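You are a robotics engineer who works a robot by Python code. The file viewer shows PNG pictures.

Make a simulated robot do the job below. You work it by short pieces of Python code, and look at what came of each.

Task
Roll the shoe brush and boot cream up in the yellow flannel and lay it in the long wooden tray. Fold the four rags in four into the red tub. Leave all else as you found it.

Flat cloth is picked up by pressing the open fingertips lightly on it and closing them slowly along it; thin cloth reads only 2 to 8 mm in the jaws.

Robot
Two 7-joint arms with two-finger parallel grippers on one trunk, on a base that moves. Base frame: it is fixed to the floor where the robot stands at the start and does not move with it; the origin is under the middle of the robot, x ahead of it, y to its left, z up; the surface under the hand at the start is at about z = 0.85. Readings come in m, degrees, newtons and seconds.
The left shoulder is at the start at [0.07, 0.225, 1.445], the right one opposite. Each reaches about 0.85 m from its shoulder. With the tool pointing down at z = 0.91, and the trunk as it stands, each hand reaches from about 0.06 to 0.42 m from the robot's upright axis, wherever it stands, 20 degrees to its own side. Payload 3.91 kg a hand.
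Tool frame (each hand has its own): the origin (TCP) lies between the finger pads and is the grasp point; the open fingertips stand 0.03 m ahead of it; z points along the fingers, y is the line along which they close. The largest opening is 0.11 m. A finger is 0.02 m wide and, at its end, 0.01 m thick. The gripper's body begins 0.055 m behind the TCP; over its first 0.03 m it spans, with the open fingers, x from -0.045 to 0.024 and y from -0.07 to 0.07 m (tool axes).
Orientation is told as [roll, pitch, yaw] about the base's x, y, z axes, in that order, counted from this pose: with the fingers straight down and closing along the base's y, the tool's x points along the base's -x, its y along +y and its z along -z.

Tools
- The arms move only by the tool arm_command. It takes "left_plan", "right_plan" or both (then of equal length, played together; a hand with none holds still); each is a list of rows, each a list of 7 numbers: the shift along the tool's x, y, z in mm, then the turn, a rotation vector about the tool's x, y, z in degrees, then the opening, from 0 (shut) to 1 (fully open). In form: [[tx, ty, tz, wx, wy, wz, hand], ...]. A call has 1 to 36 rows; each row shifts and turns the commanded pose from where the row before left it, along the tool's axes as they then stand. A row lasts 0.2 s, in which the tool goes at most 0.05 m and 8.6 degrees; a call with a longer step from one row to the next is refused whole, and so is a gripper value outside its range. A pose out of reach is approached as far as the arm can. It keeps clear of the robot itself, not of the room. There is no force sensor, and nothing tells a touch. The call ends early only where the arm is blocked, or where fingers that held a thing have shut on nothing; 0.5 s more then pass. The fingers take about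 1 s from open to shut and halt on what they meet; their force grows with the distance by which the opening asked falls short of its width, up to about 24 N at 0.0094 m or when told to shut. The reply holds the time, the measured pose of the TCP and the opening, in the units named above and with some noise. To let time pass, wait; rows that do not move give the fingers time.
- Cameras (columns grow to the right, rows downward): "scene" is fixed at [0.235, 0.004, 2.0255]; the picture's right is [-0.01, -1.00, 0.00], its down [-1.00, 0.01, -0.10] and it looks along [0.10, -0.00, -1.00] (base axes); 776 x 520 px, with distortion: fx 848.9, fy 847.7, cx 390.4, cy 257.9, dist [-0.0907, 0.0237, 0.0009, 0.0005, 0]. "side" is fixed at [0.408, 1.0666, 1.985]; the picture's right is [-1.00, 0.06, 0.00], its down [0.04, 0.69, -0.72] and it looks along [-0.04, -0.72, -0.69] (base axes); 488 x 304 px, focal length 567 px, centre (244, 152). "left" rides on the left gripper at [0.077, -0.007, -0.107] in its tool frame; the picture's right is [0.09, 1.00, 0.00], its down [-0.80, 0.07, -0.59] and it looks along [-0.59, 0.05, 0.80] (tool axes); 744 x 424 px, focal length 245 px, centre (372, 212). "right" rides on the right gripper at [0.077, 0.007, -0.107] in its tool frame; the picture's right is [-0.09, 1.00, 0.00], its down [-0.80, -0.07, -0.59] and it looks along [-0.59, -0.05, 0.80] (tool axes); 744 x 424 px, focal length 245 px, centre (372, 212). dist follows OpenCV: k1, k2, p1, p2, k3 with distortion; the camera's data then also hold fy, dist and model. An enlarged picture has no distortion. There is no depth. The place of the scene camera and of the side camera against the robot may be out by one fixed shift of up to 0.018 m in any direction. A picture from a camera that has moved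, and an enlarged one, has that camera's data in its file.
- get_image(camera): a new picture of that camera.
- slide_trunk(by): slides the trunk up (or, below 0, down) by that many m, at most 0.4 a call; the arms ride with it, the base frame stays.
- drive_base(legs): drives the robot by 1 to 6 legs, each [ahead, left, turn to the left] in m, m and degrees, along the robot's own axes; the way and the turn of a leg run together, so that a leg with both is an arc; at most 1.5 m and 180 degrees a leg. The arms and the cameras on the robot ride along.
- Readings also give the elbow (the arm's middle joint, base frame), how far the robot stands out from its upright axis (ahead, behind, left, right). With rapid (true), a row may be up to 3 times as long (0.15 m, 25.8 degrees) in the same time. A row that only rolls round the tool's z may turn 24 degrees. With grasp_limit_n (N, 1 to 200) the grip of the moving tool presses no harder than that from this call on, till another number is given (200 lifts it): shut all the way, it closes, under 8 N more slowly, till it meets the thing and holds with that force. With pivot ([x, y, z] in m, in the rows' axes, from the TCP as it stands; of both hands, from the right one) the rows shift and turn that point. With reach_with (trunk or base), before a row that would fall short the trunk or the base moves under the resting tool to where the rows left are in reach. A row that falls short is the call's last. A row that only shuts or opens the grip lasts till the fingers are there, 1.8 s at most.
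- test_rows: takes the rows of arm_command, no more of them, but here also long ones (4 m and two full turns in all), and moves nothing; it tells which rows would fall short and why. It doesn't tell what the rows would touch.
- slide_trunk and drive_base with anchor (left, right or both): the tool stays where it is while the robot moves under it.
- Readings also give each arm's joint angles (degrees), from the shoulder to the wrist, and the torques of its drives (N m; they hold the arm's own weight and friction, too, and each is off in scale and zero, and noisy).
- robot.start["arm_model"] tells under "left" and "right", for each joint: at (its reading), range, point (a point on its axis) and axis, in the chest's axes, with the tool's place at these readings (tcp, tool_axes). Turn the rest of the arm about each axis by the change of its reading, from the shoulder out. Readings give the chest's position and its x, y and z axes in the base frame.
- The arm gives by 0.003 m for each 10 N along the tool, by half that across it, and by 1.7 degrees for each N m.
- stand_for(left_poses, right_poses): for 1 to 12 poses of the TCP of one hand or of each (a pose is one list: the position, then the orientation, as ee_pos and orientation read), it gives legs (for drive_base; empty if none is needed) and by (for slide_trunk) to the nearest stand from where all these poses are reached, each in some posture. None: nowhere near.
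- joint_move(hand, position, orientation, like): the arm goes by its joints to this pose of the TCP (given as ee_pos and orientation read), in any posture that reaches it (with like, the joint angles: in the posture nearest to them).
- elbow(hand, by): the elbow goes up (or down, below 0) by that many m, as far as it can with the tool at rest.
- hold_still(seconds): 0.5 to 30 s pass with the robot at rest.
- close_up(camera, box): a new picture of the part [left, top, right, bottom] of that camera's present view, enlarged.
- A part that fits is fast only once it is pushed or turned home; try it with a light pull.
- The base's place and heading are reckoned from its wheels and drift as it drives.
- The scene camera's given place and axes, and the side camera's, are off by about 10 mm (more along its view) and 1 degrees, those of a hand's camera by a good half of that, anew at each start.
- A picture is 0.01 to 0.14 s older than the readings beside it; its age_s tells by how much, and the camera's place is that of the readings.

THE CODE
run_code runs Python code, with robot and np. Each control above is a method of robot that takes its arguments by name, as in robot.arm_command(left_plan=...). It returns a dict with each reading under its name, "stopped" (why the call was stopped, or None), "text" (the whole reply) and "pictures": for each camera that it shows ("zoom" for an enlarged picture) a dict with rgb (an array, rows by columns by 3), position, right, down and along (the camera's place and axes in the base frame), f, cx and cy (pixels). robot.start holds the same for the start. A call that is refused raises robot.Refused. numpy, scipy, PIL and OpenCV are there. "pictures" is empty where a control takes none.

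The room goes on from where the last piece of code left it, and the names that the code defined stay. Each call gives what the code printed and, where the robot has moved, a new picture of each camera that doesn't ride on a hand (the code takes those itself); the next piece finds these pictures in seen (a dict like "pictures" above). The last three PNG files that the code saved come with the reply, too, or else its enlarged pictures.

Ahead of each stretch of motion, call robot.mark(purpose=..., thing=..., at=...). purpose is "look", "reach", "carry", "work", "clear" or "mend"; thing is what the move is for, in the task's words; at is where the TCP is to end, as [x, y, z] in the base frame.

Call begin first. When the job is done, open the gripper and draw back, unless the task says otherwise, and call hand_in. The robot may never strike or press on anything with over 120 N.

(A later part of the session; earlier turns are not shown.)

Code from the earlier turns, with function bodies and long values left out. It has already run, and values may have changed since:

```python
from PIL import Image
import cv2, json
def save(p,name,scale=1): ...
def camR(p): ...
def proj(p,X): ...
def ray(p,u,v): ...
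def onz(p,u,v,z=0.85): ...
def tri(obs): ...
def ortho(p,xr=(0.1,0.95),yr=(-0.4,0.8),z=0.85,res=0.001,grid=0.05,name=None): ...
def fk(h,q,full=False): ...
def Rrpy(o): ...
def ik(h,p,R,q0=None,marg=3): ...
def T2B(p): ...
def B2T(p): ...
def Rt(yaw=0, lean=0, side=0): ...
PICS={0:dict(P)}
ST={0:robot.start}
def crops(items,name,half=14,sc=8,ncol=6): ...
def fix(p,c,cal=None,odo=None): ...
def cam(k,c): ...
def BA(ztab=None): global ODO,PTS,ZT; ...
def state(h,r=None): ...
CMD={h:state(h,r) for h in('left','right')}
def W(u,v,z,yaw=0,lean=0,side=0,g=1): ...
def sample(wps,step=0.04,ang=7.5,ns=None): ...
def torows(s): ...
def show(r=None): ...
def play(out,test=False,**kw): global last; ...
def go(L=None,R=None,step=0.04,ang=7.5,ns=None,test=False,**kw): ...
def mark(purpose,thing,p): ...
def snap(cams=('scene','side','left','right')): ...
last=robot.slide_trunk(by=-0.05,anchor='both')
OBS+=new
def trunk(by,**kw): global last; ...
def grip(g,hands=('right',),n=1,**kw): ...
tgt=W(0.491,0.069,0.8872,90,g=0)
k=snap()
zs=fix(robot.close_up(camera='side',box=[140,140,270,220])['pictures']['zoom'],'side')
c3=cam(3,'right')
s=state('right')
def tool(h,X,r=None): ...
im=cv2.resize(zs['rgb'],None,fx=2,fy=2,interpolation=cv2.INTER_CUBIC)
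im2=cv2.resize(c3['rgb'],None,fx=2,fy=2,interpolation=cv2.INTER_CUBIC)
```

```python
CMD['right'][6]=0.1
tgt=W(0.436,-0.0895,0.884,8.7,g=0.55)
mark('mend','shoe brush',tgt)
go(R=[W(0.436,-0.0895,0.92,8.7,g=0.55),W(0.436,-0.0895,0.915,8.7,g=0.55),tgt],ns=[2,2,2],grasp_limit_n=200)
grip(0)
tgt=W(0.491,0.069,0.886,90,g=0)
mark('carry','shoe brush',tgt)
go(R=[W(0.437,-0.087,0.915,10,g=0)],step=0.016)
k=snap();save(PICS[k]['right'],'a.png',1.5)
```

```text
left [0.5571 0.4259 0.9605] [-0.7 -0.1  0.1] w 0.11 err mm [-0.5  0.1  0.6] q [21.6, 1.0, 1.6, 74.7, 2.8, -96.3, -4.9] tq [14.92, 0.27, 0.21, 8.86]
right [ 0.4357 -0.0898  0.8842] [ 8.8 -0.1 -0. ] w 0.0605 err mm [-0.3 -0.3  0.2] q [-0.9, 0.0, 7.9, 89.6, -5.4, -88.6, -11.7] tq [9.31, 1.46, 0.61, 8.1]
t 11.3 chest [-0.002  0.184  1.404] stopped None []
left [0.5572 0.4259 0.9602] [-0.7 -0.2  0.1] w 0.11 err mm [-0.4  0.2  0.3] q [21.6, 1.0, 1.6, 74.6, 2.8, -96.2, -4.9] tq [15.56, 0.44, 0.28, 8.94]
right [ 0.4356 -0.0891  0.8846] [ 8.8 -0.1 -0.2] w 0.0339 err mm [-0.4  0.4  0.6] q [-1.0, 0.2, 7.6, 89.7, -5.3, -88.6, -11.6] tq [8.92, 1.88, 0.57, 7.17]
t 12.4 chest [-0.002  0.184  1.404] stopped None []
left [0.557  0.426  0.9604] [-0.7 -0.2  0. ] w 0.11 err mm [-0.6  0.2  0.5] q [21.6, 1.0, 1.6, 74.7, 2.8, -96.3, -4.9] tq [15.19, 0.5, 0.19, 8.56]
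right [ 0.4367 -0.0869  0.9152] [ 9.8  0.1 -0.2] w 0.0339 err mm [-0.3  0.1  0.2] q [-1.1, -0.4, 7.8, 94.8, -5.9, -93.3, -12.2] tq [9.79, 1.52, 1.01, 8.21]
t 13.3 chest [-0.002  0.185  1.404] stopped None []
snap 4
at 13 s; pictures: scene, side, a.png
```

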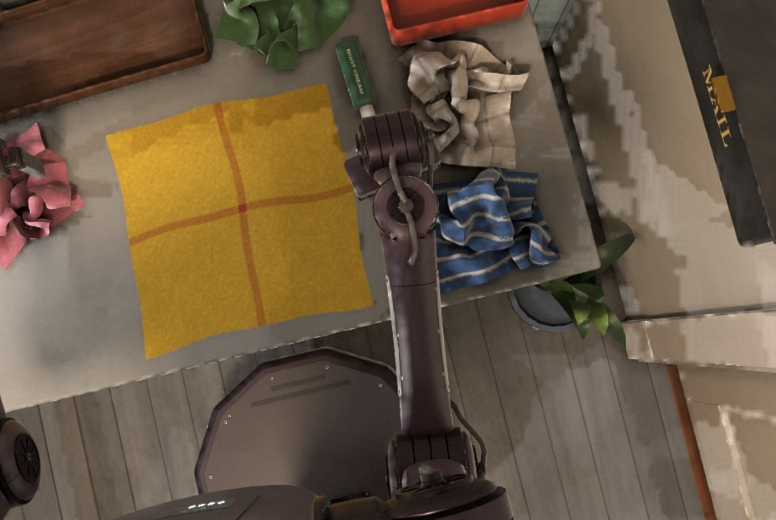

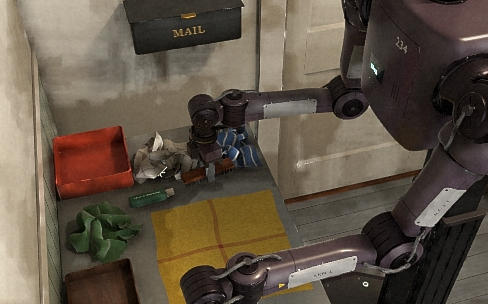

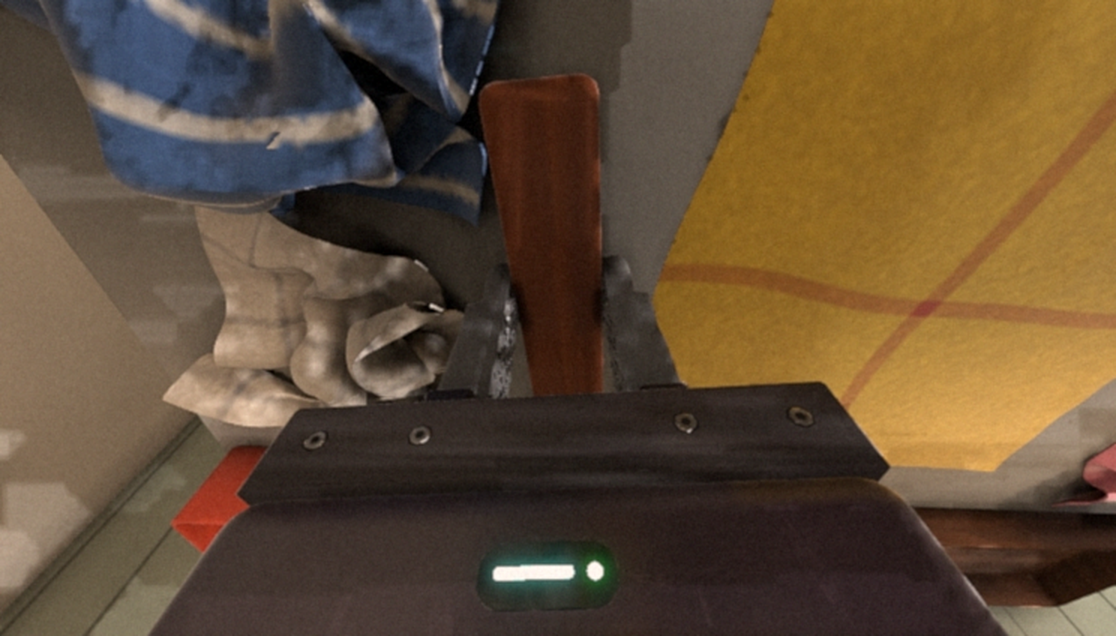

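```python
go(R=[W(0.455,-0.02,0.918,38,g=0),W(0.489,0.064,0.908,86,g=0),tgt],step=[0.03,0.03,0.011])
mark('clear','shoe brush',tgt+[0,0,0.045,0,0,0,0])
grip(0.55)
tgt=W(0.601,-0.0745,0.884,3,g=0.55)
mark('reach','boot cream',tgt)
go(R=[W(0.492,0.067,0.925,89,g=0.55),W(0.596,-0.0745,0.925,3,g=0.55)])
k=snap();save(PICS[k]['right'],'a.png',2)
```

```text
left [0.5572 0.4262 0.9603] [-0.7 -0.1  0. ] w 0.11 err mm [-0.4  0.4  0.4] q [21.5, 1.0, 1.6, 74.9, 2.8, -96.3, -4.9] tq [15.18, 0.48, 0.05, 8.88]
right [0.4905 0.0688 0.886 ] [90.1  0.1  0. ] w 0.0339 err mm [-0.5 -0.2  0. ] q [14.2, -0.5, -11.5, 72.9, -33.3, -86.0, -46.1] tq [13.96, -3.08, 1.36, 8.04]
t 16.6 chest [-0.002  0.185  1.404] stopped None []
left [0.5571 0.4263 0.9603] [-0.7 -0.2  0. ] w 0.11 err mm [-0.5  0.5  0.4] q [21.5, 1.0, 1.6, 74.8, 2.8, -96.3, -4.9] tq [15.5, 0.45, 0.17, 8.59]
right [0.4908 0.0695 0.8863] [90.1  0.  -0.1] w 0.0601 err mm [-0.2  0.5  0.3] q [14.3, -0.6, -11.6, 72.8, -33.2, -86.1, -46.1] tq [14.32, -3.07, 1.32, 7.53]
t 17.3 chest [-0.002  0.185  1.404] stopped None []
left [0.5569 0.426  0.9605] [-0.7 -0.1  0.1] w 0.11 err mm [-0.7  0.3  0.6] q [21.4, 1.0, 1.6, 75.1, 2.8, -96.4, -4.9] tq [15.06, 0.37, 0.3, 8.7]
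right [ 0.5961 -0.0747  0.9252] [ 3.  -0.   0.1] w 0.0601 err mm [ 0.1 -0.2  0.2] q [31.4, 1.4, 2.7, 55.3, 1.5, -86.5, -8.0] tq [19.25, 1.22, 0.62, 7.91]
t 21.7 chest [-1.000e-03  1.850e-01  1.404e+00] stopped None []
snap 5
at 22 s; pictures: scene, side, a.png
```

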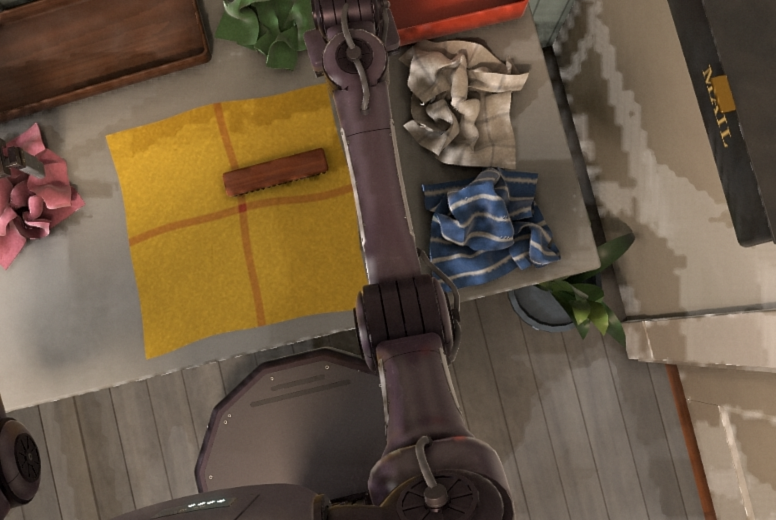

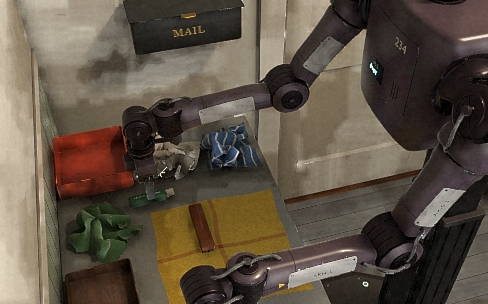

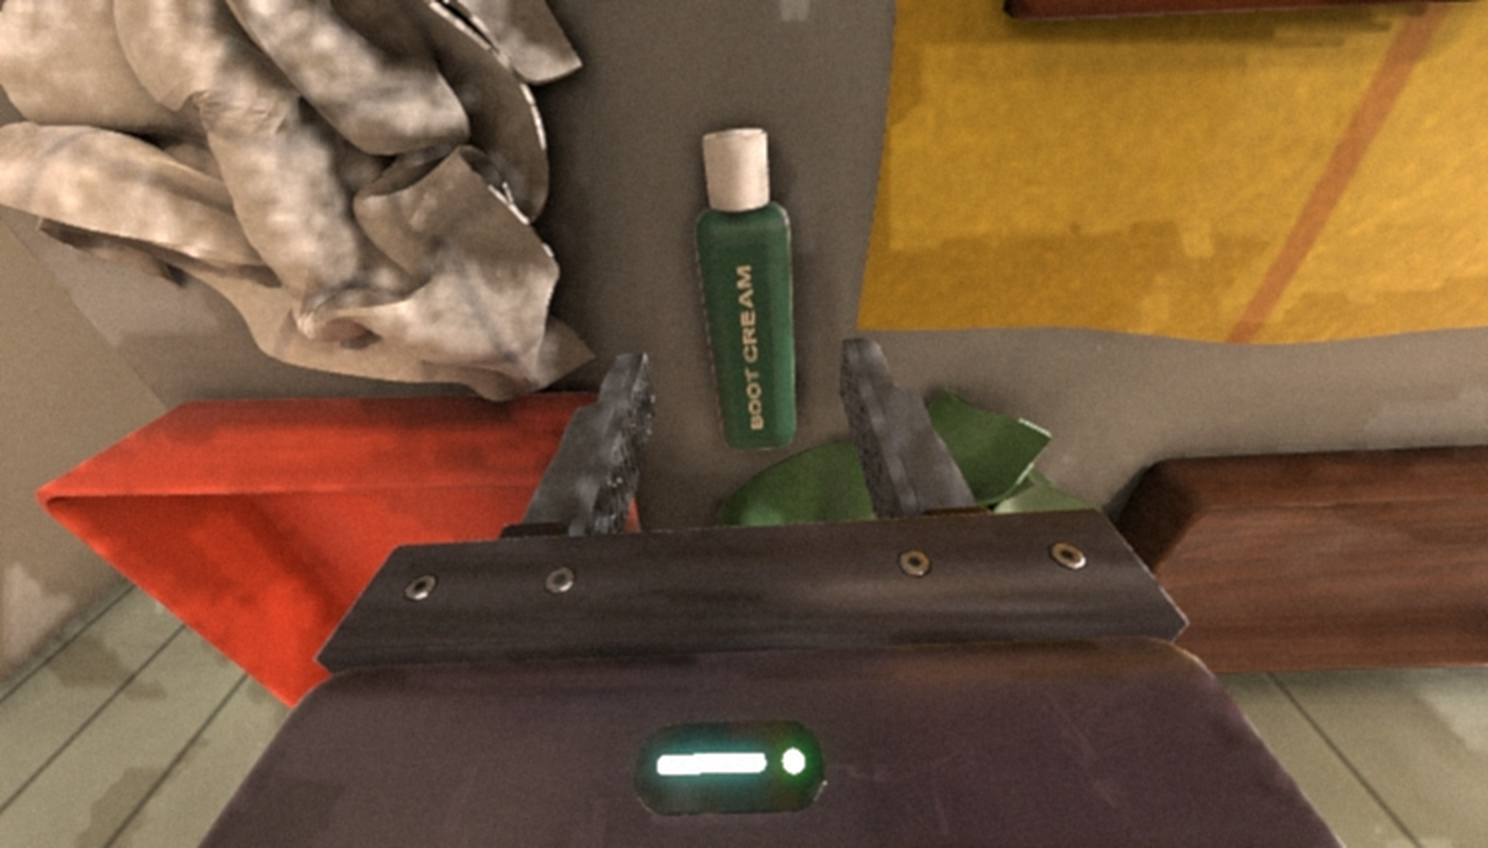

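```python
OBS+=[('FR',5,'right',429,165.3),('MF',5,'right',621,171)]
BA()
c5=cam(5,'right')
print('capend',onz(c5,735/2,130/2,0.868),'butt',onz(c5,760/2,447/2,0.868))
print('B',tri([(cam(0,'scene'),698/2,101/2),(cam(0,'left'),306/1.5,279/1.5),(c5,757/2,425/2)]),'M',tri([(cam(0,'scene'),724/2,185/2),(cam(0,'left'),246/1.5,194/1.5),(c5,744/2,274/2)]))
print('tub NR rim',tri([(c5,40/2,495/2),(cam(3,'right'),149/2,670/2),(cam(5,'side'),121.5,126)]))
print('tub NR bottom',onz(c5,180/2,403/2,0.85))
ortho(cam(5,'scene'),xr=(0.25,0.7),yr=(-0.1,0.35),z=0.876,res=0.0005,name='a.png')
```

```text
rms 0.47 ZT 0.853 +- 0.003 odo [-0.      0.0029  0.0051]
scene [-4.   3.5  5.7] [ 0.01 -0.51 -0.15]
side [ 1.8  5.5 -0.3] [-0.25 -0.15 -0.07]
left [0.6 0.2 0.9] [-0.01  0.04 -0.28]
right [ 0.1  0.4 -1.7] [-0.1   0.32 -0.55]
bad []
capend [ 0.5338853  -0.07590121  0.868     ] butt [ 0.65371225 -0.06915933  0.868     ]
B (array([ 0.63783156, -0.07088328,  0.87272395]), [0.0009, 0.0005, 0.0005]) M (array([ 0.57434419, -0.0747937 ,  0.87337654]), [0.001, 0.0005, 0.0007])
tub NR rim (array([ 0.63446372, -0.3228173 ,  0.91084637]), [0.0005, 0.0011, 0.0016])
tub NR bottom [ 0.63635954 -0.33233876  0.85      ]
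at 22 s; pictures: a.png
```

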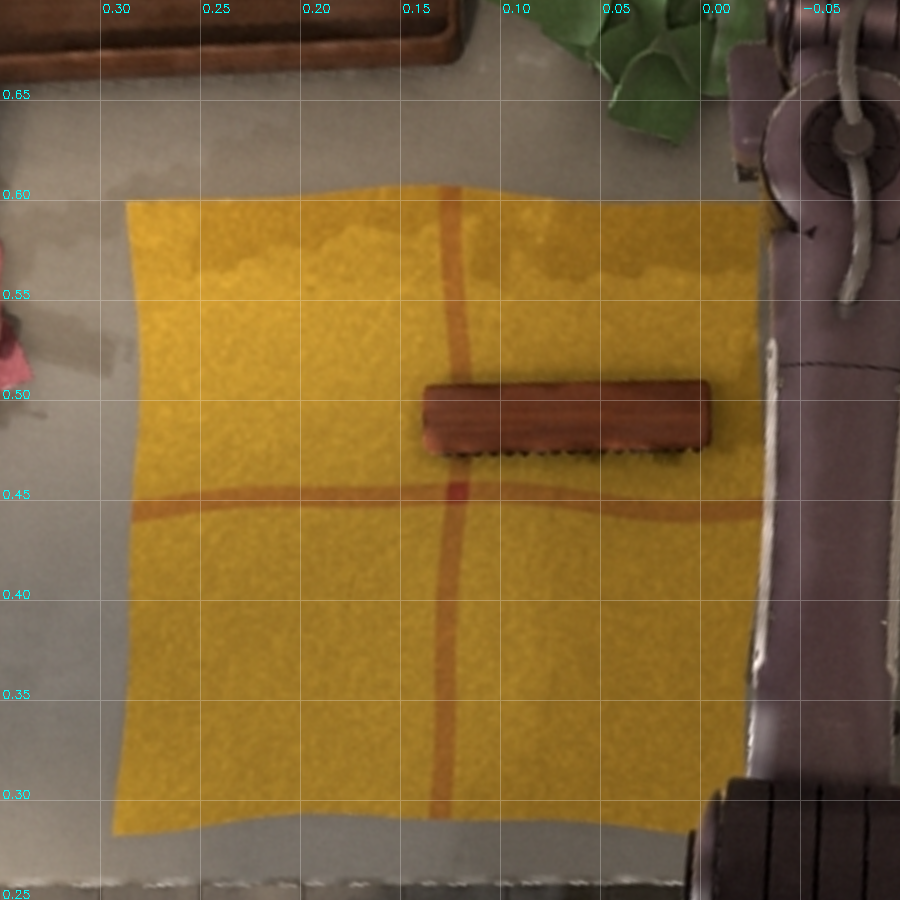

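```python
go(R=[W(0.601,-0.073,0.885,3.3,g=0.55)],step=0.015)
grip(0.2)
gq=0.2
tgt=W(0.4915,0.211,0.8868,90,g=gq)
mark('carry','boot cream',tgt)
go(R=[W(0.599,-0.068,0.92,5,g=gq),W(0.55,0.08,0.93,48,g=gq),W(0.493,0.21,0.915,88,g=gq),tgt],step=[0.018,0.035,0.035,0.011])
k=snap();save(PICS[k]['right'],'a.png',2)
```

```text
left [0.5572 0.4259 0.9602] [-0.7 -0.2  0.1] w 0.11 err mm [-0.4  0.2  0.3] q [21.4, 1.0, 1.6, 75.0, 2.8, -96.4, -4.9] tq [15.46, 0.38, 0.21, 8.82]
right [ 0.6015 -0.0731  0.886 ] [ 3.1 -0.  -0. ] w 0.0601 err mm [ 0.5 -0.1  1. ] q [34.8, 1.4, 2.6, 43.8, 1.3, -78.4, -7.8] tq [19.63, 0.63, 0.53, 7.63]
t 23.3 chest [-1.000e-03  1.840e-01  1.404e+00] stopped None []
left [0.5572 0.4259 0.9603] [-0.7 -0.2  0.1] w 0.11 err mm [-0.4  0.2  0.4] q [21.4, 1.0, 1.6, 75.0, 2.8, -96.4, -4.9] tq [15.1, 0.43, 0.22, 8.8]
right [ 0.6008 -0.0736  0.8858] [ 3.1 -0.1  0.1] w 0.0324 err mm [-0.2 -0.6  0.8] q [34.8, 1.5, 2.7, 43.8, 1.2, -78.4, -7.8] tq [20.35, 1.43, 0.97, 7.37]
t 24.3 chest [-1.000e-03  1.840e-01  1.404e+00] stopped None []
left [0.5574 0.4268 0.96  ] [-0.7 -0.2  0. ] w 0.11 err mm [-0.2  1.1  0.1] q [21.5, 1.0, 1.6, 75.0, 2.8, -96.4, -4.9] tq [14.68, 0.28, 0.19, 9.08]
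right [0.4919 0.2123 0.8879] [90.   0.1 -0.1] w 0.032 err mm [0.4 1.3 1.1] q [28.8, -8.0, -30.3, 53.4, -43.7, -78.9, -17.0] tq [16.21, -7.23, 2.1, 7.57]
t 28.8 chest [-1.000e-03  1.860e-01  1.404e+00] stopped None []
snap 6
at 29 s; pictures: scene, side, a.png
```

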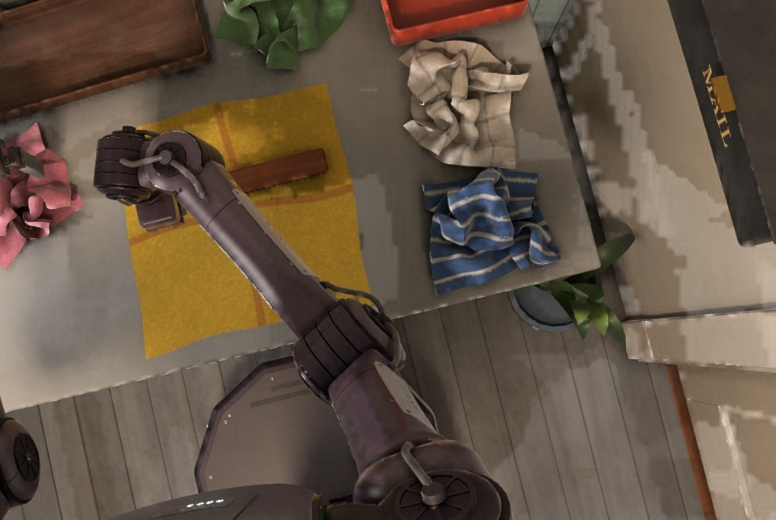

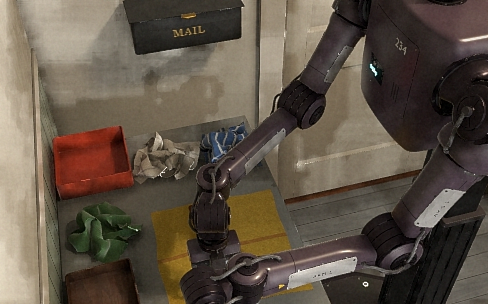

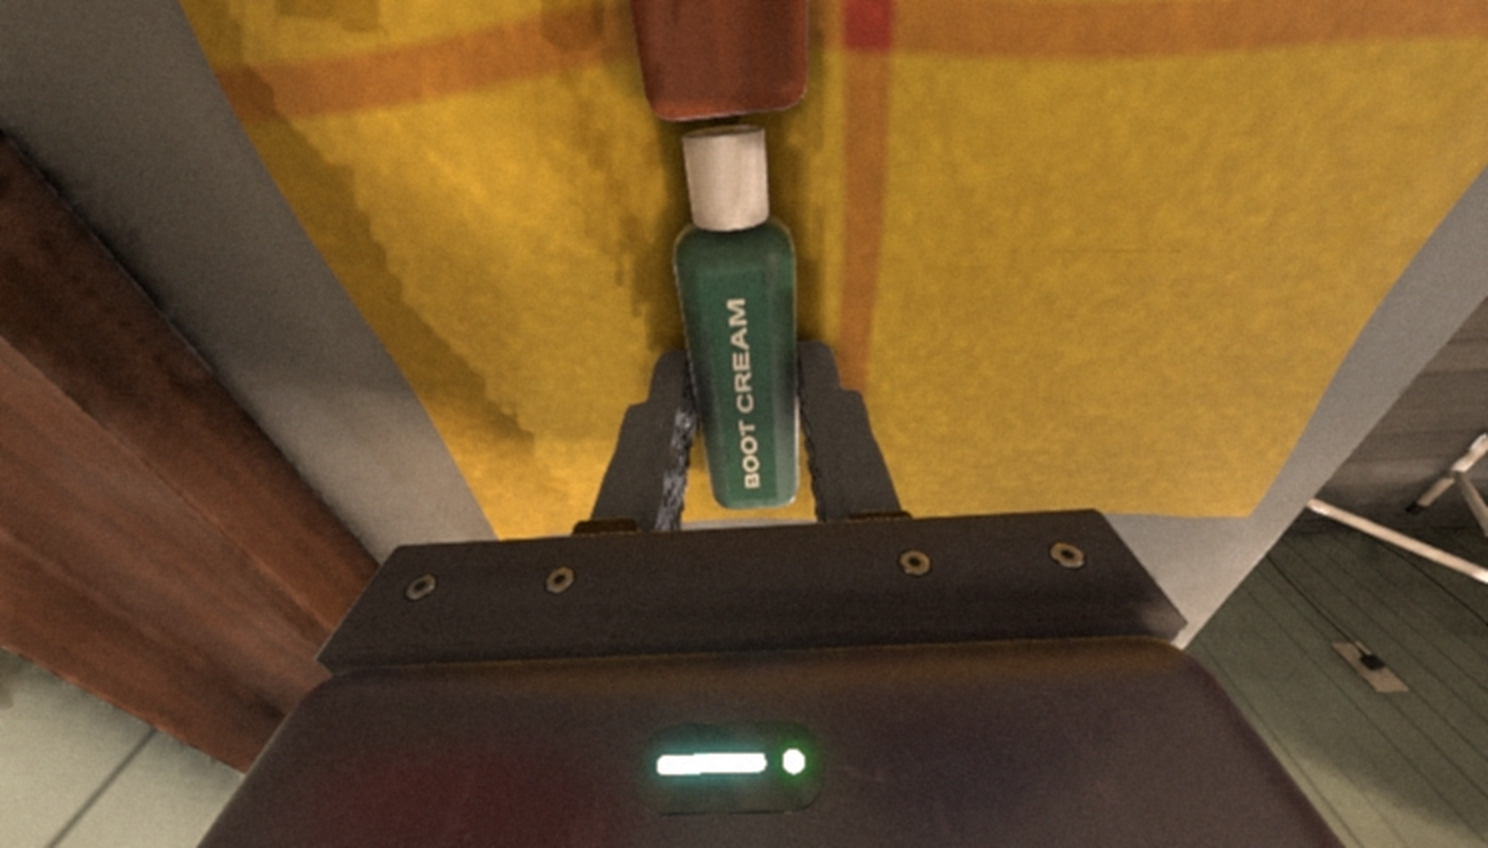

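```python
OBS+=[('C',6,'right',434.5,10.5),('NL',6,'right',626,258.3),('MF',6,'right',112,49)]
BA();print({n:p.round(3).tolist() for n,p in PTS.items()})
mark('clear','boot cream',CMD['right']+[0,0,0.045,0,0,0,0])
grip(0.5)
gp=0.04/0.11
tR=W(0.580,0.025,0.886,90,g=gp);tL=W(0.583,0.235,0.886,-90,g=gp)
mark('reach','yellow flannel',tR)
go(R=[W(0.493,0.205,0.925,90,g=0.5),W(0.56,0.06,0.925,90,g=gp),W(0.580,0.025,0.905,90,g=gp)],
   L=[W(0.558,0.424,0.962,-10,g=0.9),W(0.575,0.33,0.955,-60,g=0.5),W(0.583,0.235,0.905,-90,g=gp)],step=0.035)
k=snap();save(PICS[k]['right'],'a.png',1.5);save(PICS[k]['left'],'b.png',1.5)
```

```text
rms 0.49 ZT 0.8528 +- 0.0029 odo [-0.0001  0.0019  0.005 ]
scene [-4.1  4.9  4.3] [-0.08 -0.49 -0.1 ]
side [ 3.5  5.6 -1.2] [-0.24 -0.1  -0.01]
left [ 1.5 -1.5 -0.9] [ 0.07  0.04 -0.26]
right [-0.2 -2.  -2.8] [-0.08  0.45 -0.53]
bad []
{'C': [0.456, 0.125, 0.852], 'FL': [0.605, 0.294, 0.853], 'FR': [0.603, -0.029, 0.853], 'MF': [0.612, 0.128, 0.853], 'ML': [0.446, 0.292, 0.853], 'MN': [0.289, 0.135, 0.853], 'MR': [0.448, -0.031, 0.852], 'NL': [0.281, 0.302, 0.853], 'NR': [0.28, -0.022, 0.853]}
left [0.5572 0.4268 0.9602] [-0.7 -0.2  0. ] w 0.11 err mm [-0.4  1.   0.3] q [21.5, 1.0, 1.6, 75.0, 2.8, -96.4, -4.9] tq [15.37, 0.5, 0.27, 8.94]
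right [0.4915 0.2109 0.8876] [89.9 -0.  -0.2] w 0.055 err mm [ 0.  -0.1  0.8] q [28.7, -7.9, -30.2, 53.4, -43.8, -78.9, -17.0] tq [17.02, -7.25, 2.09, 6.99]
t 30.2 chest [-1.000e-03  1.860e-01  1.404e+00] stopped None []
!! time_s: 32.5
left_ee_pos: [0.4479, 0.5381, 0.9628]
left_orientation: [-0.1, 0.3, 6.9]
left_gripper_width: 0.0991
left_joint angles: [21.4, 0.9, 2.1, 75.5, 0.4, -97.1, -8.1]
left_joint torques: [15.07, 0.05, -0.08, 8.71, -0.09, 0.12, 0.34]
left_elbow: [0.096, 0.446, 1.132]
left hand out of reach, approached as far as the arm can: row 2 (row 2: the arm would meet the robot's body; short by 0.001 m and 4.0 degrees)
right_ee_pos: [0.4353, 0.3088, 0.9256]
right_orientation: [0.0, 0.2, 102.7]
right_gripper_width: 0.055
right_joint angles: [26.3, -9.6, -23.1, 60.8, -49.6, -87.6, -16.0]
right_joint torques: [16.18, -7.93, 1.23, 7.47, -0.09, -0.14, 0.17]
right_elbow: [0.199, 0.061, 1.148]
left joints allow a turn about the tool's z of: [0.0, -250.0]
right joints allow a turn about the tool's z of: [0.0, -260.0]
trunk travel left (down, up): [-0.899, 0.041]
robot x, y, heading: [-0.0499, 0.1751, 12.2]
stands out: [0.61, 0.26, 0.31, 0.29]
chest position: [-0.0427, 0.1808, 1.4036]
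chest axes: [[0.9771, 0.213, -0.0041], [-0.213, 0.9771, -0.0009], [0.0038, 0.0017, 1.0]]
left [0.556  0.4255 0.9628] [-5.9 -0.3 -0.1] w 0.0991 err mm [-27.  190.5  57.8] q [21.4, 0.9, 2.1, 75.5, 0.4, -97.1, -8.1] tq [15.07, 0.05, -0.08, 8.71]
right [0.4929 0.2047 0.9256] [89.9 -0.  -0.2] w 0.055 err mm [-87.1 179.7  20.6] q [26.3, -9.6, -23.1, 60.8, -49.6, -87.6, -16.0] tq [16.18, -7.93, 1.23, 7.47]
t 32.5 chest [-0.002  0.186  1.404] stopped None ["left hand out of reach, approached as far as the arm can: row 2 (row 2: the arm would meet the robot's body; short by 0.001 m and 4.0 degrees)"]
Traceback (most recent call last):
  File "code20", line 9, in <module>
    go(R=[W(0.493,0.205,0.925,90,g=0.5),W(0.56,0.06,0.925,90,g=gp),W(0.580,0.025,0.905,90,g=gp)],
    ~~^^^^^^^^^^^^^^^^^^^^^^^^^^^^^^^^^^^^^^^^^^^^^^^^^^^^^^^^^^^^^^^^^^^^^^^^^^^^^^^^^^^^^^^^^^^
  File "code9", line 112, in go
    play(sample(w,step,ang,ns),test,**kw)
    ~~~~^^^^^^^^^^^^^^^^^^^^^^^^^^^^^^^^^
  File "code9", line 106, in play
    raise RuntimeError('stopped')
RuntimeError: stopped
at 32 s; pictures: scene, side
```

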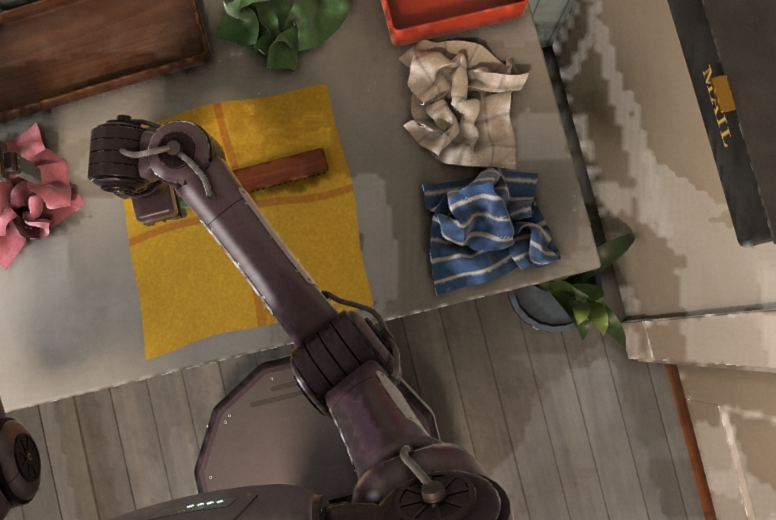

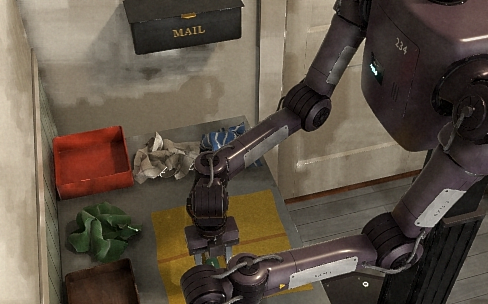

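```python
def trial(L=None,R=None):
    w={}
    if L is not None:w['left_plan']=torows(np.array([CMD['left']]+L))
    if R is not None:w['right_plan']=torows(np.array([CMD['right']]+R))
    t=robot.test_rows(**w);print(t['text'],'\n')
    return t
l0=CMD['left'].copy();r0=CMD['right'].copy()
print(l0,r0)
ra=W(0.56,0.06,0.925,90,g=gp)
t=trial(L=[l0,W(0.558,0.424,0.962,-30)],R=[ra,ra]);print(t.keys())
trial(L=[W(0.558,0.424,0.93,-30)])
trial(L=[W(0.558,0.46,0.962,-30)])
trial(L=[l0,W(0.575,0.33,0.955,-60),W(0.583,0.235,0.905,-90)],R=[ra,ra,W(0.58,0.025,0.905,90)])
```

```text
[ 0.55598464  0.4254963   0.9628     -5.89955331 -0.30868977 -0.06863367
  0.36363636] [ 4.92896690e-01  2.04686060e-01  9.25600000e-01  8.99000006e+01
 -3.49064964e-04 -1.99999695e-01  3.63636364e-01]
every row is in reach 

dict_keys(['stopped', 'text', 'every row is in reach', 'pictures'])
every row is in reach 

every row is in reach 

every row is in reach
at 32 s; pictures: scene, side
```

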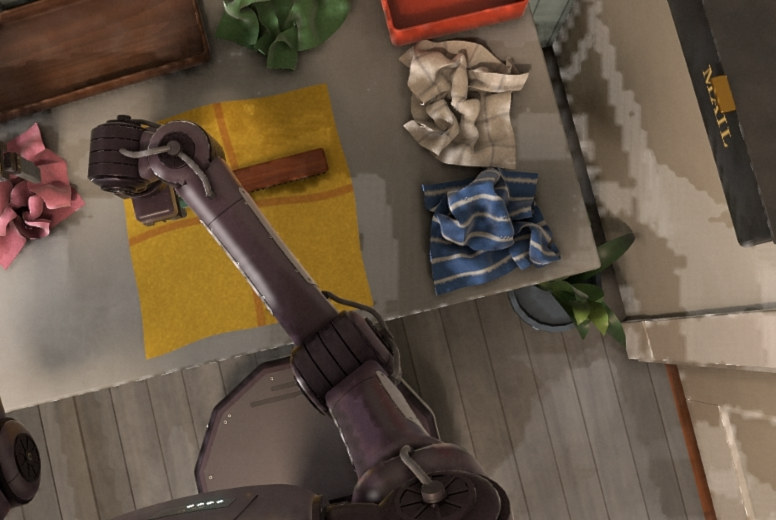

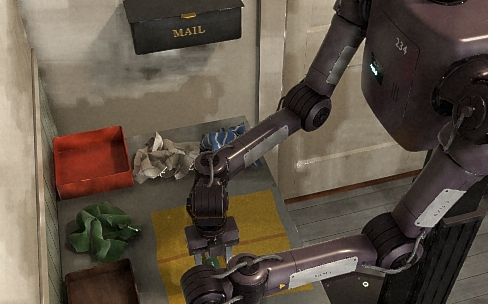

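```python
CMD['left'][6]=0.9;CMD['right'][6]=0.5
l0=CMD['left'].copy();r0=CMD['right'].copy()
def trial(L=None,R=None,lab=''):
    w={}
    if L is not None:w['left_plan']=torows(np.array([CMD['left']]+L))
    if R is not None:w['right_plan']=torows(np.array([CMD['right']]+R))
    t=robot.test_rows(**w);print(lab,'->',t['text'][:420].replace('\n',' | '))
    return t
trial(L=[l0+[0,0,0,-3*i,0,0,0] for i in range(1,12)],lab='in place')
trial(L=[l0]+[l0+[0,0,0,-3*i,0,0,0] for i in range(1,12)],R=[ra]*12,lab='in place, right away')
trial(L=[l0+[0,0,-0.015,-3*i,0,0,0] for i in range(0,12)],lab='lower')
rb=W(0.58,0.025,0.905,90)
trial(L=[l0,W(0.575,0.33,0.93,-60)]+[W(0.583,0.245-0.01*i,0.905,-90) for i in range(20)],R=[ra,ra]+[rb]*20,lab='spacing')
rb=W(0.58,0.025,0.905,0)
trial(L=[l0,W(0.575,0.33,0.93,0)]+[W(0.583,0.245-0.01*i,0.905,0) for i in range(20)],R=[ra,ra]+[rb]*20,lab='spacing yaw0')
trial(L=[W(0.556,0.425,0.96+0.01*i,0) for i in range(20)],lab='rise yaw0')
trial(L=[W(0.556,0.425,0.94,-90)]+[W(0.556,0.425,0.96+0.01*i,-90) for i in range(30)],lab='rise yaw-90')
```

```text
in place -> every row is in reach
in place, right away -> every row is in reach
lower -> every row is in reach
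spacing -> left hand would fall short: row 12, 13, 14, 15, 16, 17, 18, 19, 20, 21, 22 (row 12: the arm would meet the robot's body; short by 0.006 m and 0.0 degrees; no clear posture reaches the last pose from here; it does with the base 0.0 m ahead and -0.1 to the left and the trunk moved by -0.15; with reach_with the robot looks for a place from which the rows are in reach)
spacing yaw0 -> left hand would fall short: row 13, 14, 15, 16, 17, 18, 19, 20, 21, 22 (row 13: the arm would meet the robot's body; short by 0.01 m and 0.0 degrees; no clear posture reaches the last pose from here; it does with the base 0.0 m ahead and -0.1 to the left and the trunk moved by -0.15; with reach_with the robot looks for a place from which the rows are in reach)
rise yaw0 -> left hand would fall short: row 6, 7, 8, 9, 10, 11, 12, 13, 14, 15, 16, 17, 18, 19, 20 (row 6: the arm would meet the robot's body; short by 0.01 m and 0.0 degrees; another posture of the arm reaches the last pose; with reach_with the robot looks for a place from which the rows are in reach)
rise yaw-90 -> left hand would fall short: row 16, 17, 18, 19, 20, 21, 22, 23, 24, 25, 26, 27, 28, 29, 30, 31 (row 16: joint 6 at its end (1 is at the shoulder); short by 0.008 m and 0.0 degrees; another posture of the arm reaches the last pose; with reach_with the robot looks for a place from which the rows are in reach)
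at 32 s; pictures: scene, side
```

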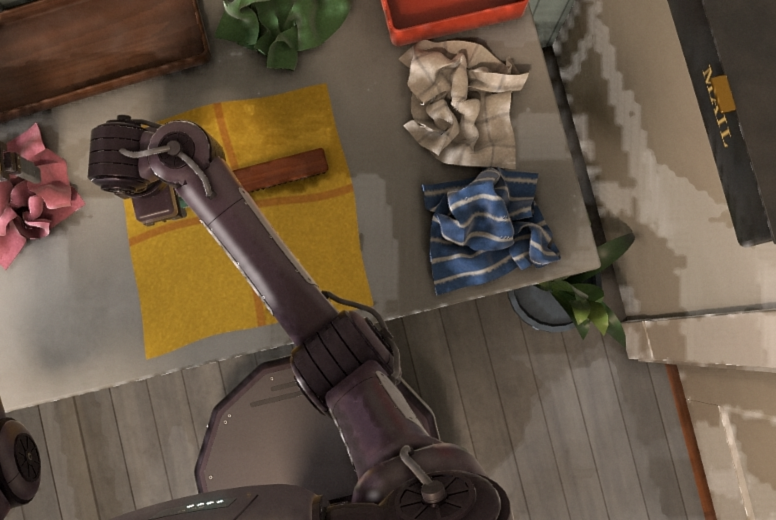

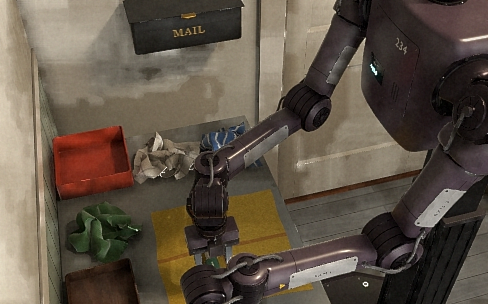

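```python
def play(out,test=False,check=True,**kw):
    global last
    rows={h+'_plan':torows(s) for h,s in out.items()};n=len(next(iter(rows.values())))
    if test or (check and 'reach_with' not in kw):
        if n<=36: tr=rows
        else:
            idx=np.unique(np.linspace(0,n,37).round().astype(int)); tr={h+'_plan':torows(s[idx]) for h,s in out.items()}
        t=robot.test_rows(**tr)['text']
        ok=t.strip().startswith('every row is in reach')
        if test or not ok: print(n,'rows:',t[:700])
        if test: return ok
        if not ok: raise RuntimeError('dry run failed, nothing moved')
    for i in range(0,n,36):
        last=robot.arm_command(**{k:v[i:i+36] for k,v in rows.items()},**kw)
        for h in out: CMD[h]=out[h][min(i+36,n)].copy()
        if last['stopped'] or 'out of reach' in last['text'] or 'short' in last['text']:
            print('!!',[l for l in last['text'].split('\n') if 'row' in l]);show()
            for h in out: CMD[h]=np.r_[state(h)[:6],0 if CMD[h][6]==0 else state(h)[6]]
            raise RuntimeError('stopped')
    show()
def go(L=None,R=None,step=0.04,ang=7.5,ns=None,test=False,**kw):
    w={}
    if L is not None:w['left']=L
    if R is not None:w['right']=R
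    return play(sample(w,step,ang,ns),test,**kw)
def show(r=None):
    r=r or last
    for h in('left','right'):
        s=state(h,r);print(h[0],s[:3].round(4),s[3:6].round(1),'w',r[h+'_gripper_width'],'err',((s[:3]-CMD[h][:3])*1000).round(1),'q',[round(x) for x in r[h+'_joint angles']],'tq',r[h+'_joint torques'][:4])
    print('t',r['time_s'],'chest z',r['chest position'][2],r['stopped'] or '')
np.set_printoptions(suppress=True,linewidth=200)
tR=W(0.578,0.025,0.886,90,g=gp);tL=W(0.580,0.235,0.886,-90,g=gp)
mark('reach','yellow flannel',tR)
go(R=[W(0.55,0.08,0.925,90,g=gp),W(0.578,0.025,0.905,90,g=gp)],
   L=[W(0.575,0.33,0.945,-55,g=0.5),W(0.580,0.235,0.905,-90,g=gp)],step=0.035)
k=snap();save(PICS[k]['right'],'a.png',1.5);save(PICS[k]['left'],'b.png',1.5)
```

```text
l [0.5802 0.2348 0.9043] [-90.    0.4   0.1] w 0.0406 err [ 0.2 -0.2 -0.7] q [36, -6, -17, 45, -27, -79, -45] tq [17.99, -3.43, 1.23, 8.4]
r [0.5786 0.0247 0.9043] [89.9 -0.1  0.3] w 0.0398 err [ 0.6 -0.3 -0.7] q [37, 4, -12, 46, -52, -76, -32] tq [19.76, -0.71, 2.3, 7.31]
t 36.0 chest z 1.4036 
snap 7
at 36 s; pictures: scene, side, a.png, b.png
```

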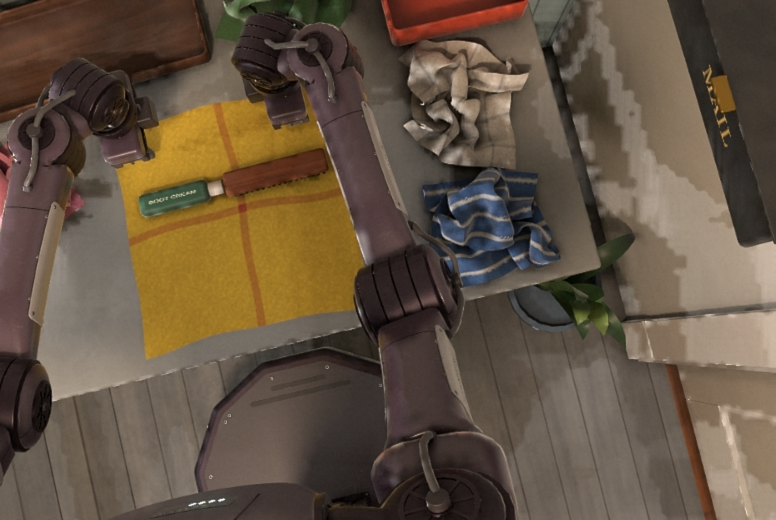

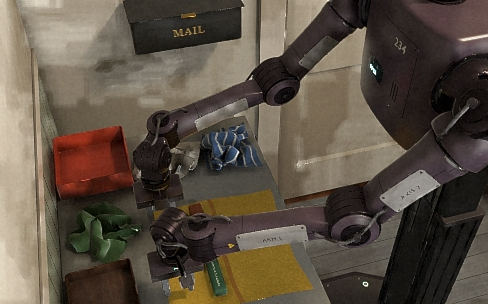

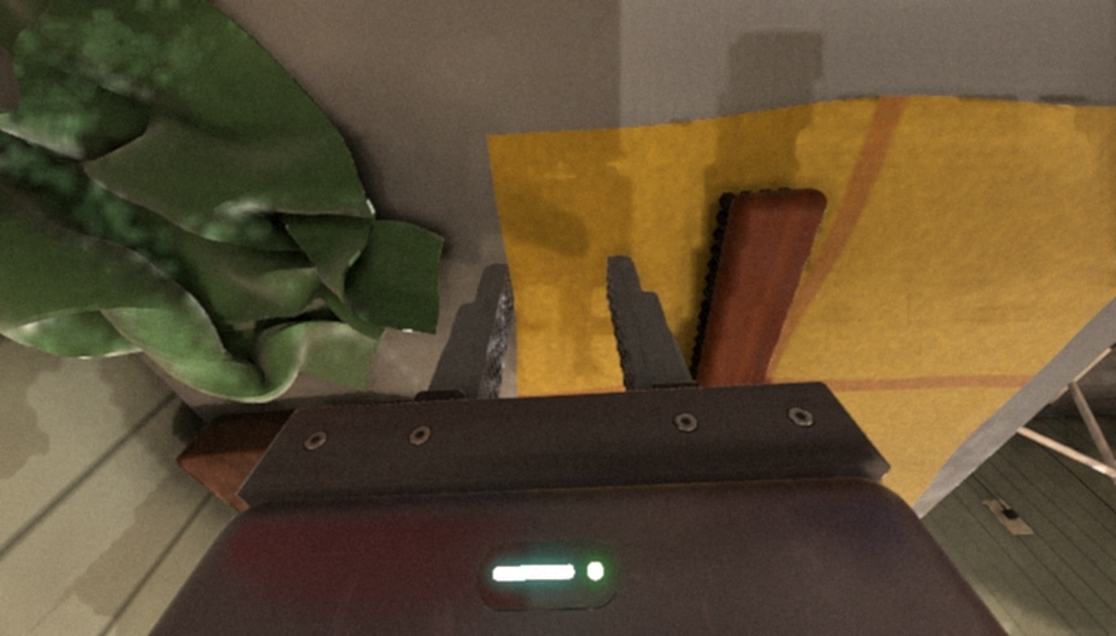

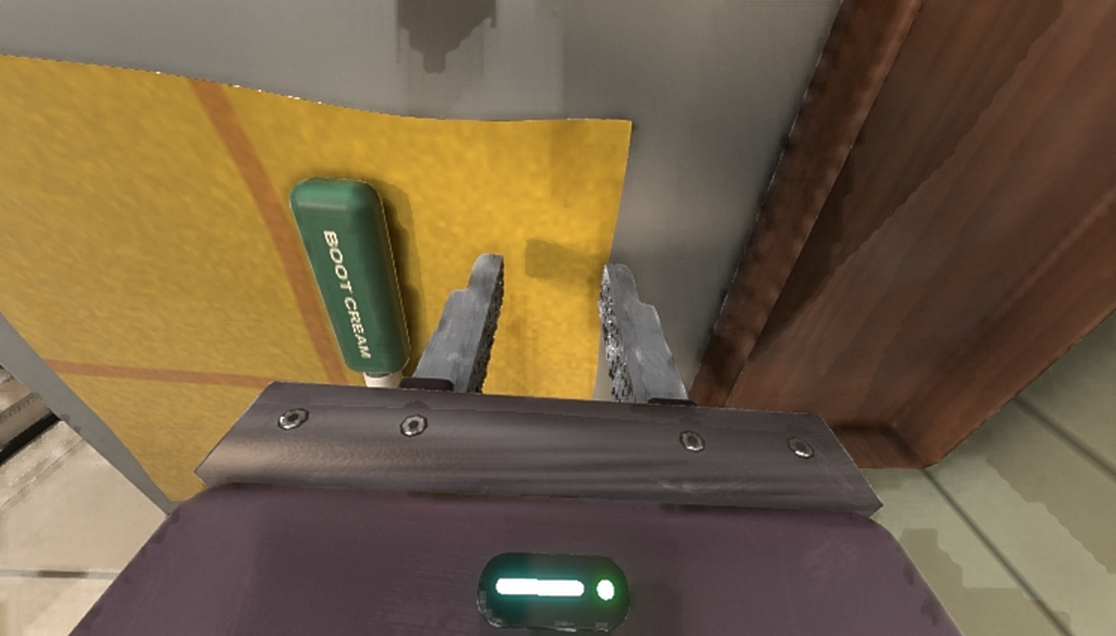

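```python
new=[('FR',7,'right',324.3,90),('MR',7,'right',596,64),('MN',7,'right',687,253.3),('FL',7,'left',421,80.3),('ML',7,'left',139,54.3),('MN',7,'left',28,243.5),('NR',7,'left',113,334)]
crops([('%s%d%s'%(n,k,c[:2]),PICS[k][c],u,v) for n,k,c,u,v in new]+[('f',PICS[7]['right'],338.5,176),('f',PICS[7]['right'],406,171),('f',PICS[7]['left'],335.5,169.5),('f',PICS[7]['left'],402.5,175.5)],'a.png')
OBS+=new[:6]
KNOWN=[]
for c,uv in (('right',((338.5,176),(406,171))),('left',((335.5,169.5),(402.5,175.5)))):
    w=ST[7][c+'_gripper_width']/2
    for sgn,(u,v) in zip((-1,1),uv):
        X=tool(c,[0.009,sgn*w,0.0285],ST[7]);print(c,proj(cam(7,c),X).round(1),u,v);KNOWN.append((7,c,u,v,X))
BA();print({n:p.round(4).tolist() for n,p in PTS.items()})
a=ortho(cam(7,'right'),xr=(0.44,0.68),yr=(-0.06,0.12),z=ZT,res=0.0004,grid=0.02);b=ortho(cam(7,'left'),xr=(0.44,0.68),yr=(0.14,0.32),z=ZT,res=0.0004,grid=0.02)
Image.fromarray(np.hstack([b[:600],a[:600]])).save('b.png')
```

```text
right [338.1 177.5] 338.5 176
right [401.3 173.3] 406 171
left [338.7 170.4] 335.5 169.5
left [404.4 175.9] 402.5 175.5
rms 0.7 ZT 0.8532 +- 0.0009 odo [-0.0006  0.0046 -0.0024]
scene [-3.3  2.7 -0.6] [-0.19 -0.5   0.01]
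side [ 2.4  6.6 -6.7] [-0.16 -0.04  0.07]
left [ 2.4 -0.  -2.9] [ 0.36  0.26 -0.49]
right [-1.9 -1.3 -3.1] [-0.06  0.6  -0.45]
bad []
{'C': [0.4569, 0.1253, 0.8526], 'FL': [0.6061, 0.2946, 0.8537], 'FR': [0.6035, -0.0303, 0.8532], 'MF': [0.6129, 0.1282, 0.8534], 'ML': [0.4478, 0.292, 0.8528], 'MN': [0.2882, 0.1353, 0.8535], 'MR': [0.4478, -0.0318, 0.853], 'NL': [0.281, 0.3034, 0.8531], 'NR': [0.2791, -0.0225, 0.8532]}
at 36 s; pictures: a.png, b.png
```

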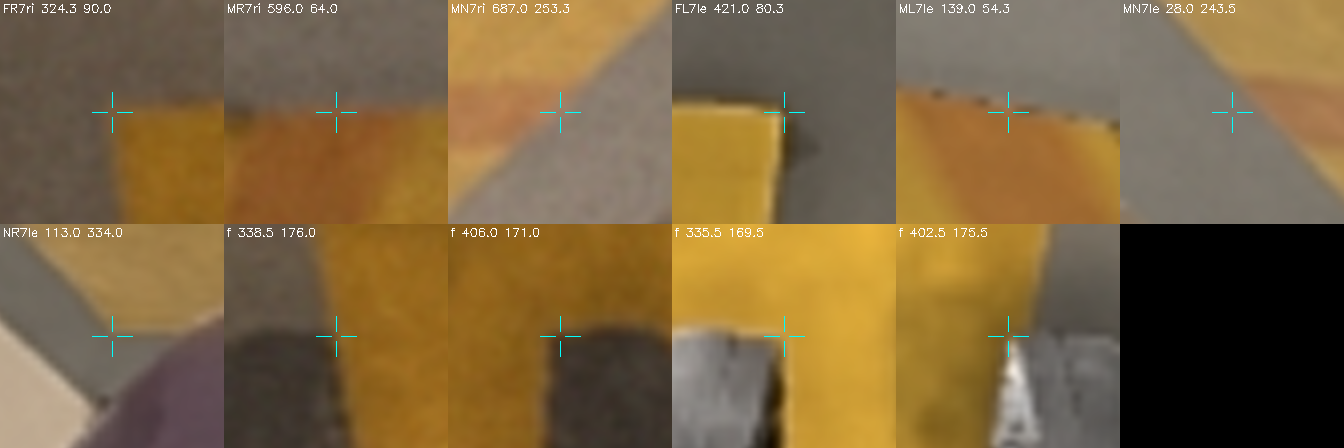

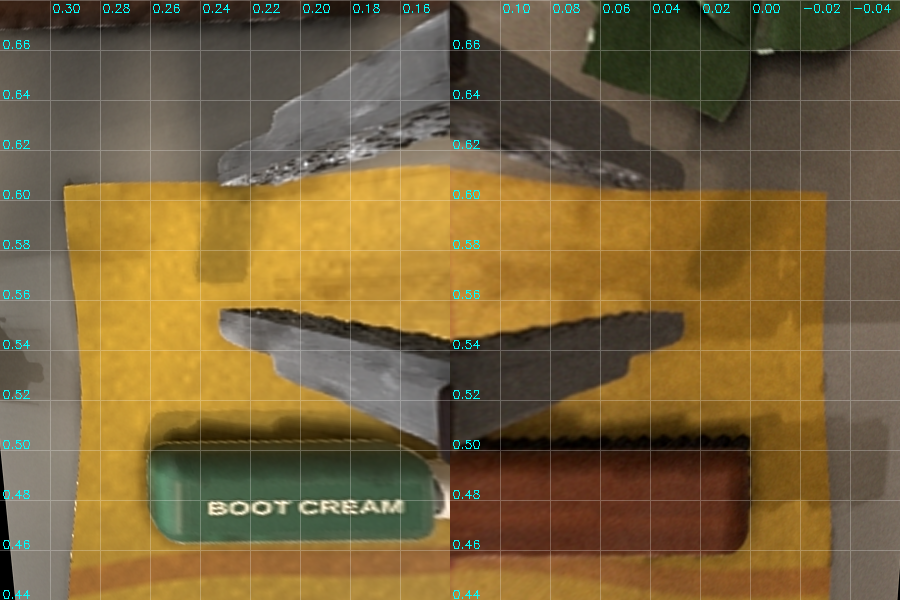

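```python
go(R=[W(0.578,0.025,0.887,90,g=gp),W(0.578,0.025,0.8805,90,g=gp)],L=[W(0.580,0.235,0.887,-90,g=gp),W(0.580,0.235,0.8805,-90,g=gp)],step=[0.01,0.0035])
```

```text
l [0.5807 0.2351 0.8807] [-90.    0.5   0.1] w 0.0406 err [0.7 0.1 0.2] q [38, -6, -20, 38, -25, -74, -46] tq [16.79, -3.93, 0.75, 7.36]
r [0.579  0.025  0.8812] [89.9  0.1  0.3] w 0.0402 err [1.  0.  0.7] q [38, 4, -16, 40, -46, -71, -35] tq [18.7, -0.22, 1.86, 5.74]
t 37.2 chest z 1.4037
at 37 s; pictures: scene, side
```

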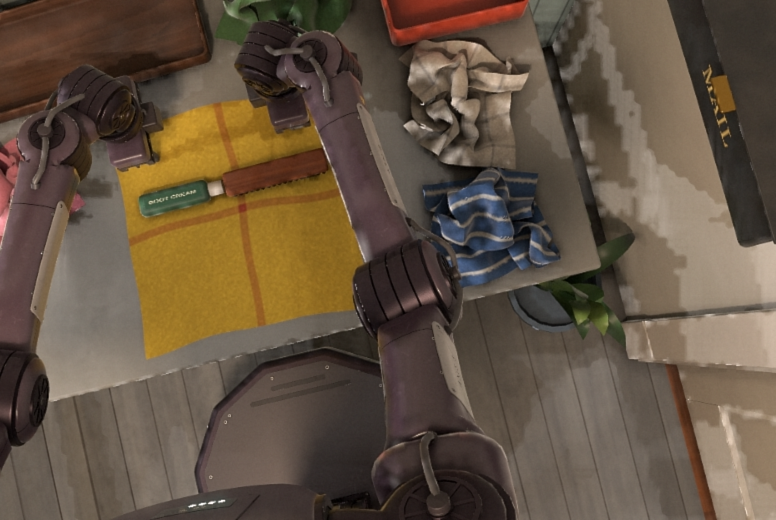

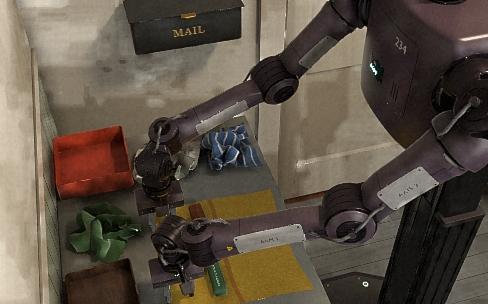

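```python
def pinch(spec,n=7,dz=0.0,**kw):
    """spec: {hand: unit vector (table frame) along which the hand shifts (towards the finger that stays), or None}"""
    out={}
    for h,d in spec.items():
        a=CMD[h].copy();w=a[6]*0.11;s=[a]
        for i in range(1,n+2):
            b=a.copy();b[6]=a[6]*max(0,1-i/n)
            if d is not None: b[:3]=a[:3]+np.array(d)*(w/2-0.002)*np.clip((i-1)/n,0,1)
            b[2]+=dz
            s.append(b)
        out[h]=np.array(s)
    play(out,**kw)
mark('work','yellow flannel',W(0.56,0.025,0.8805))
pinch({'left':(-1,0,0),'right':(-1,0,0)},dz=-0.0003,grasp_limit_n=200)
k=snap();save(PICS[k]['right'],'a.png',1.5);save(PICS[k]['left'],'b.png',1.5)
```

```text
l [0.5623 0.2349 0.8806] [-90.2   0.4   0.1] w 0.002 err [ 0.3 -0.1  0.4] q [33, -5, -19, 46, -27, -77, -44] tq [14.68, -2.71, 1.26, 7.38]
r [0.5616 0.0251 0.8812] [89.8  0.2  0.4] w 0.0078 err [1.6 0.1 1. ] q [34, 5, -15, 47, -50, -73, -32] tq [16.38, 0.58, 2.12, 4.9]
t 44.1 chest z 1.4036 
snap 8
at 44 s; pictures: scene, side, a.png, b.png
```

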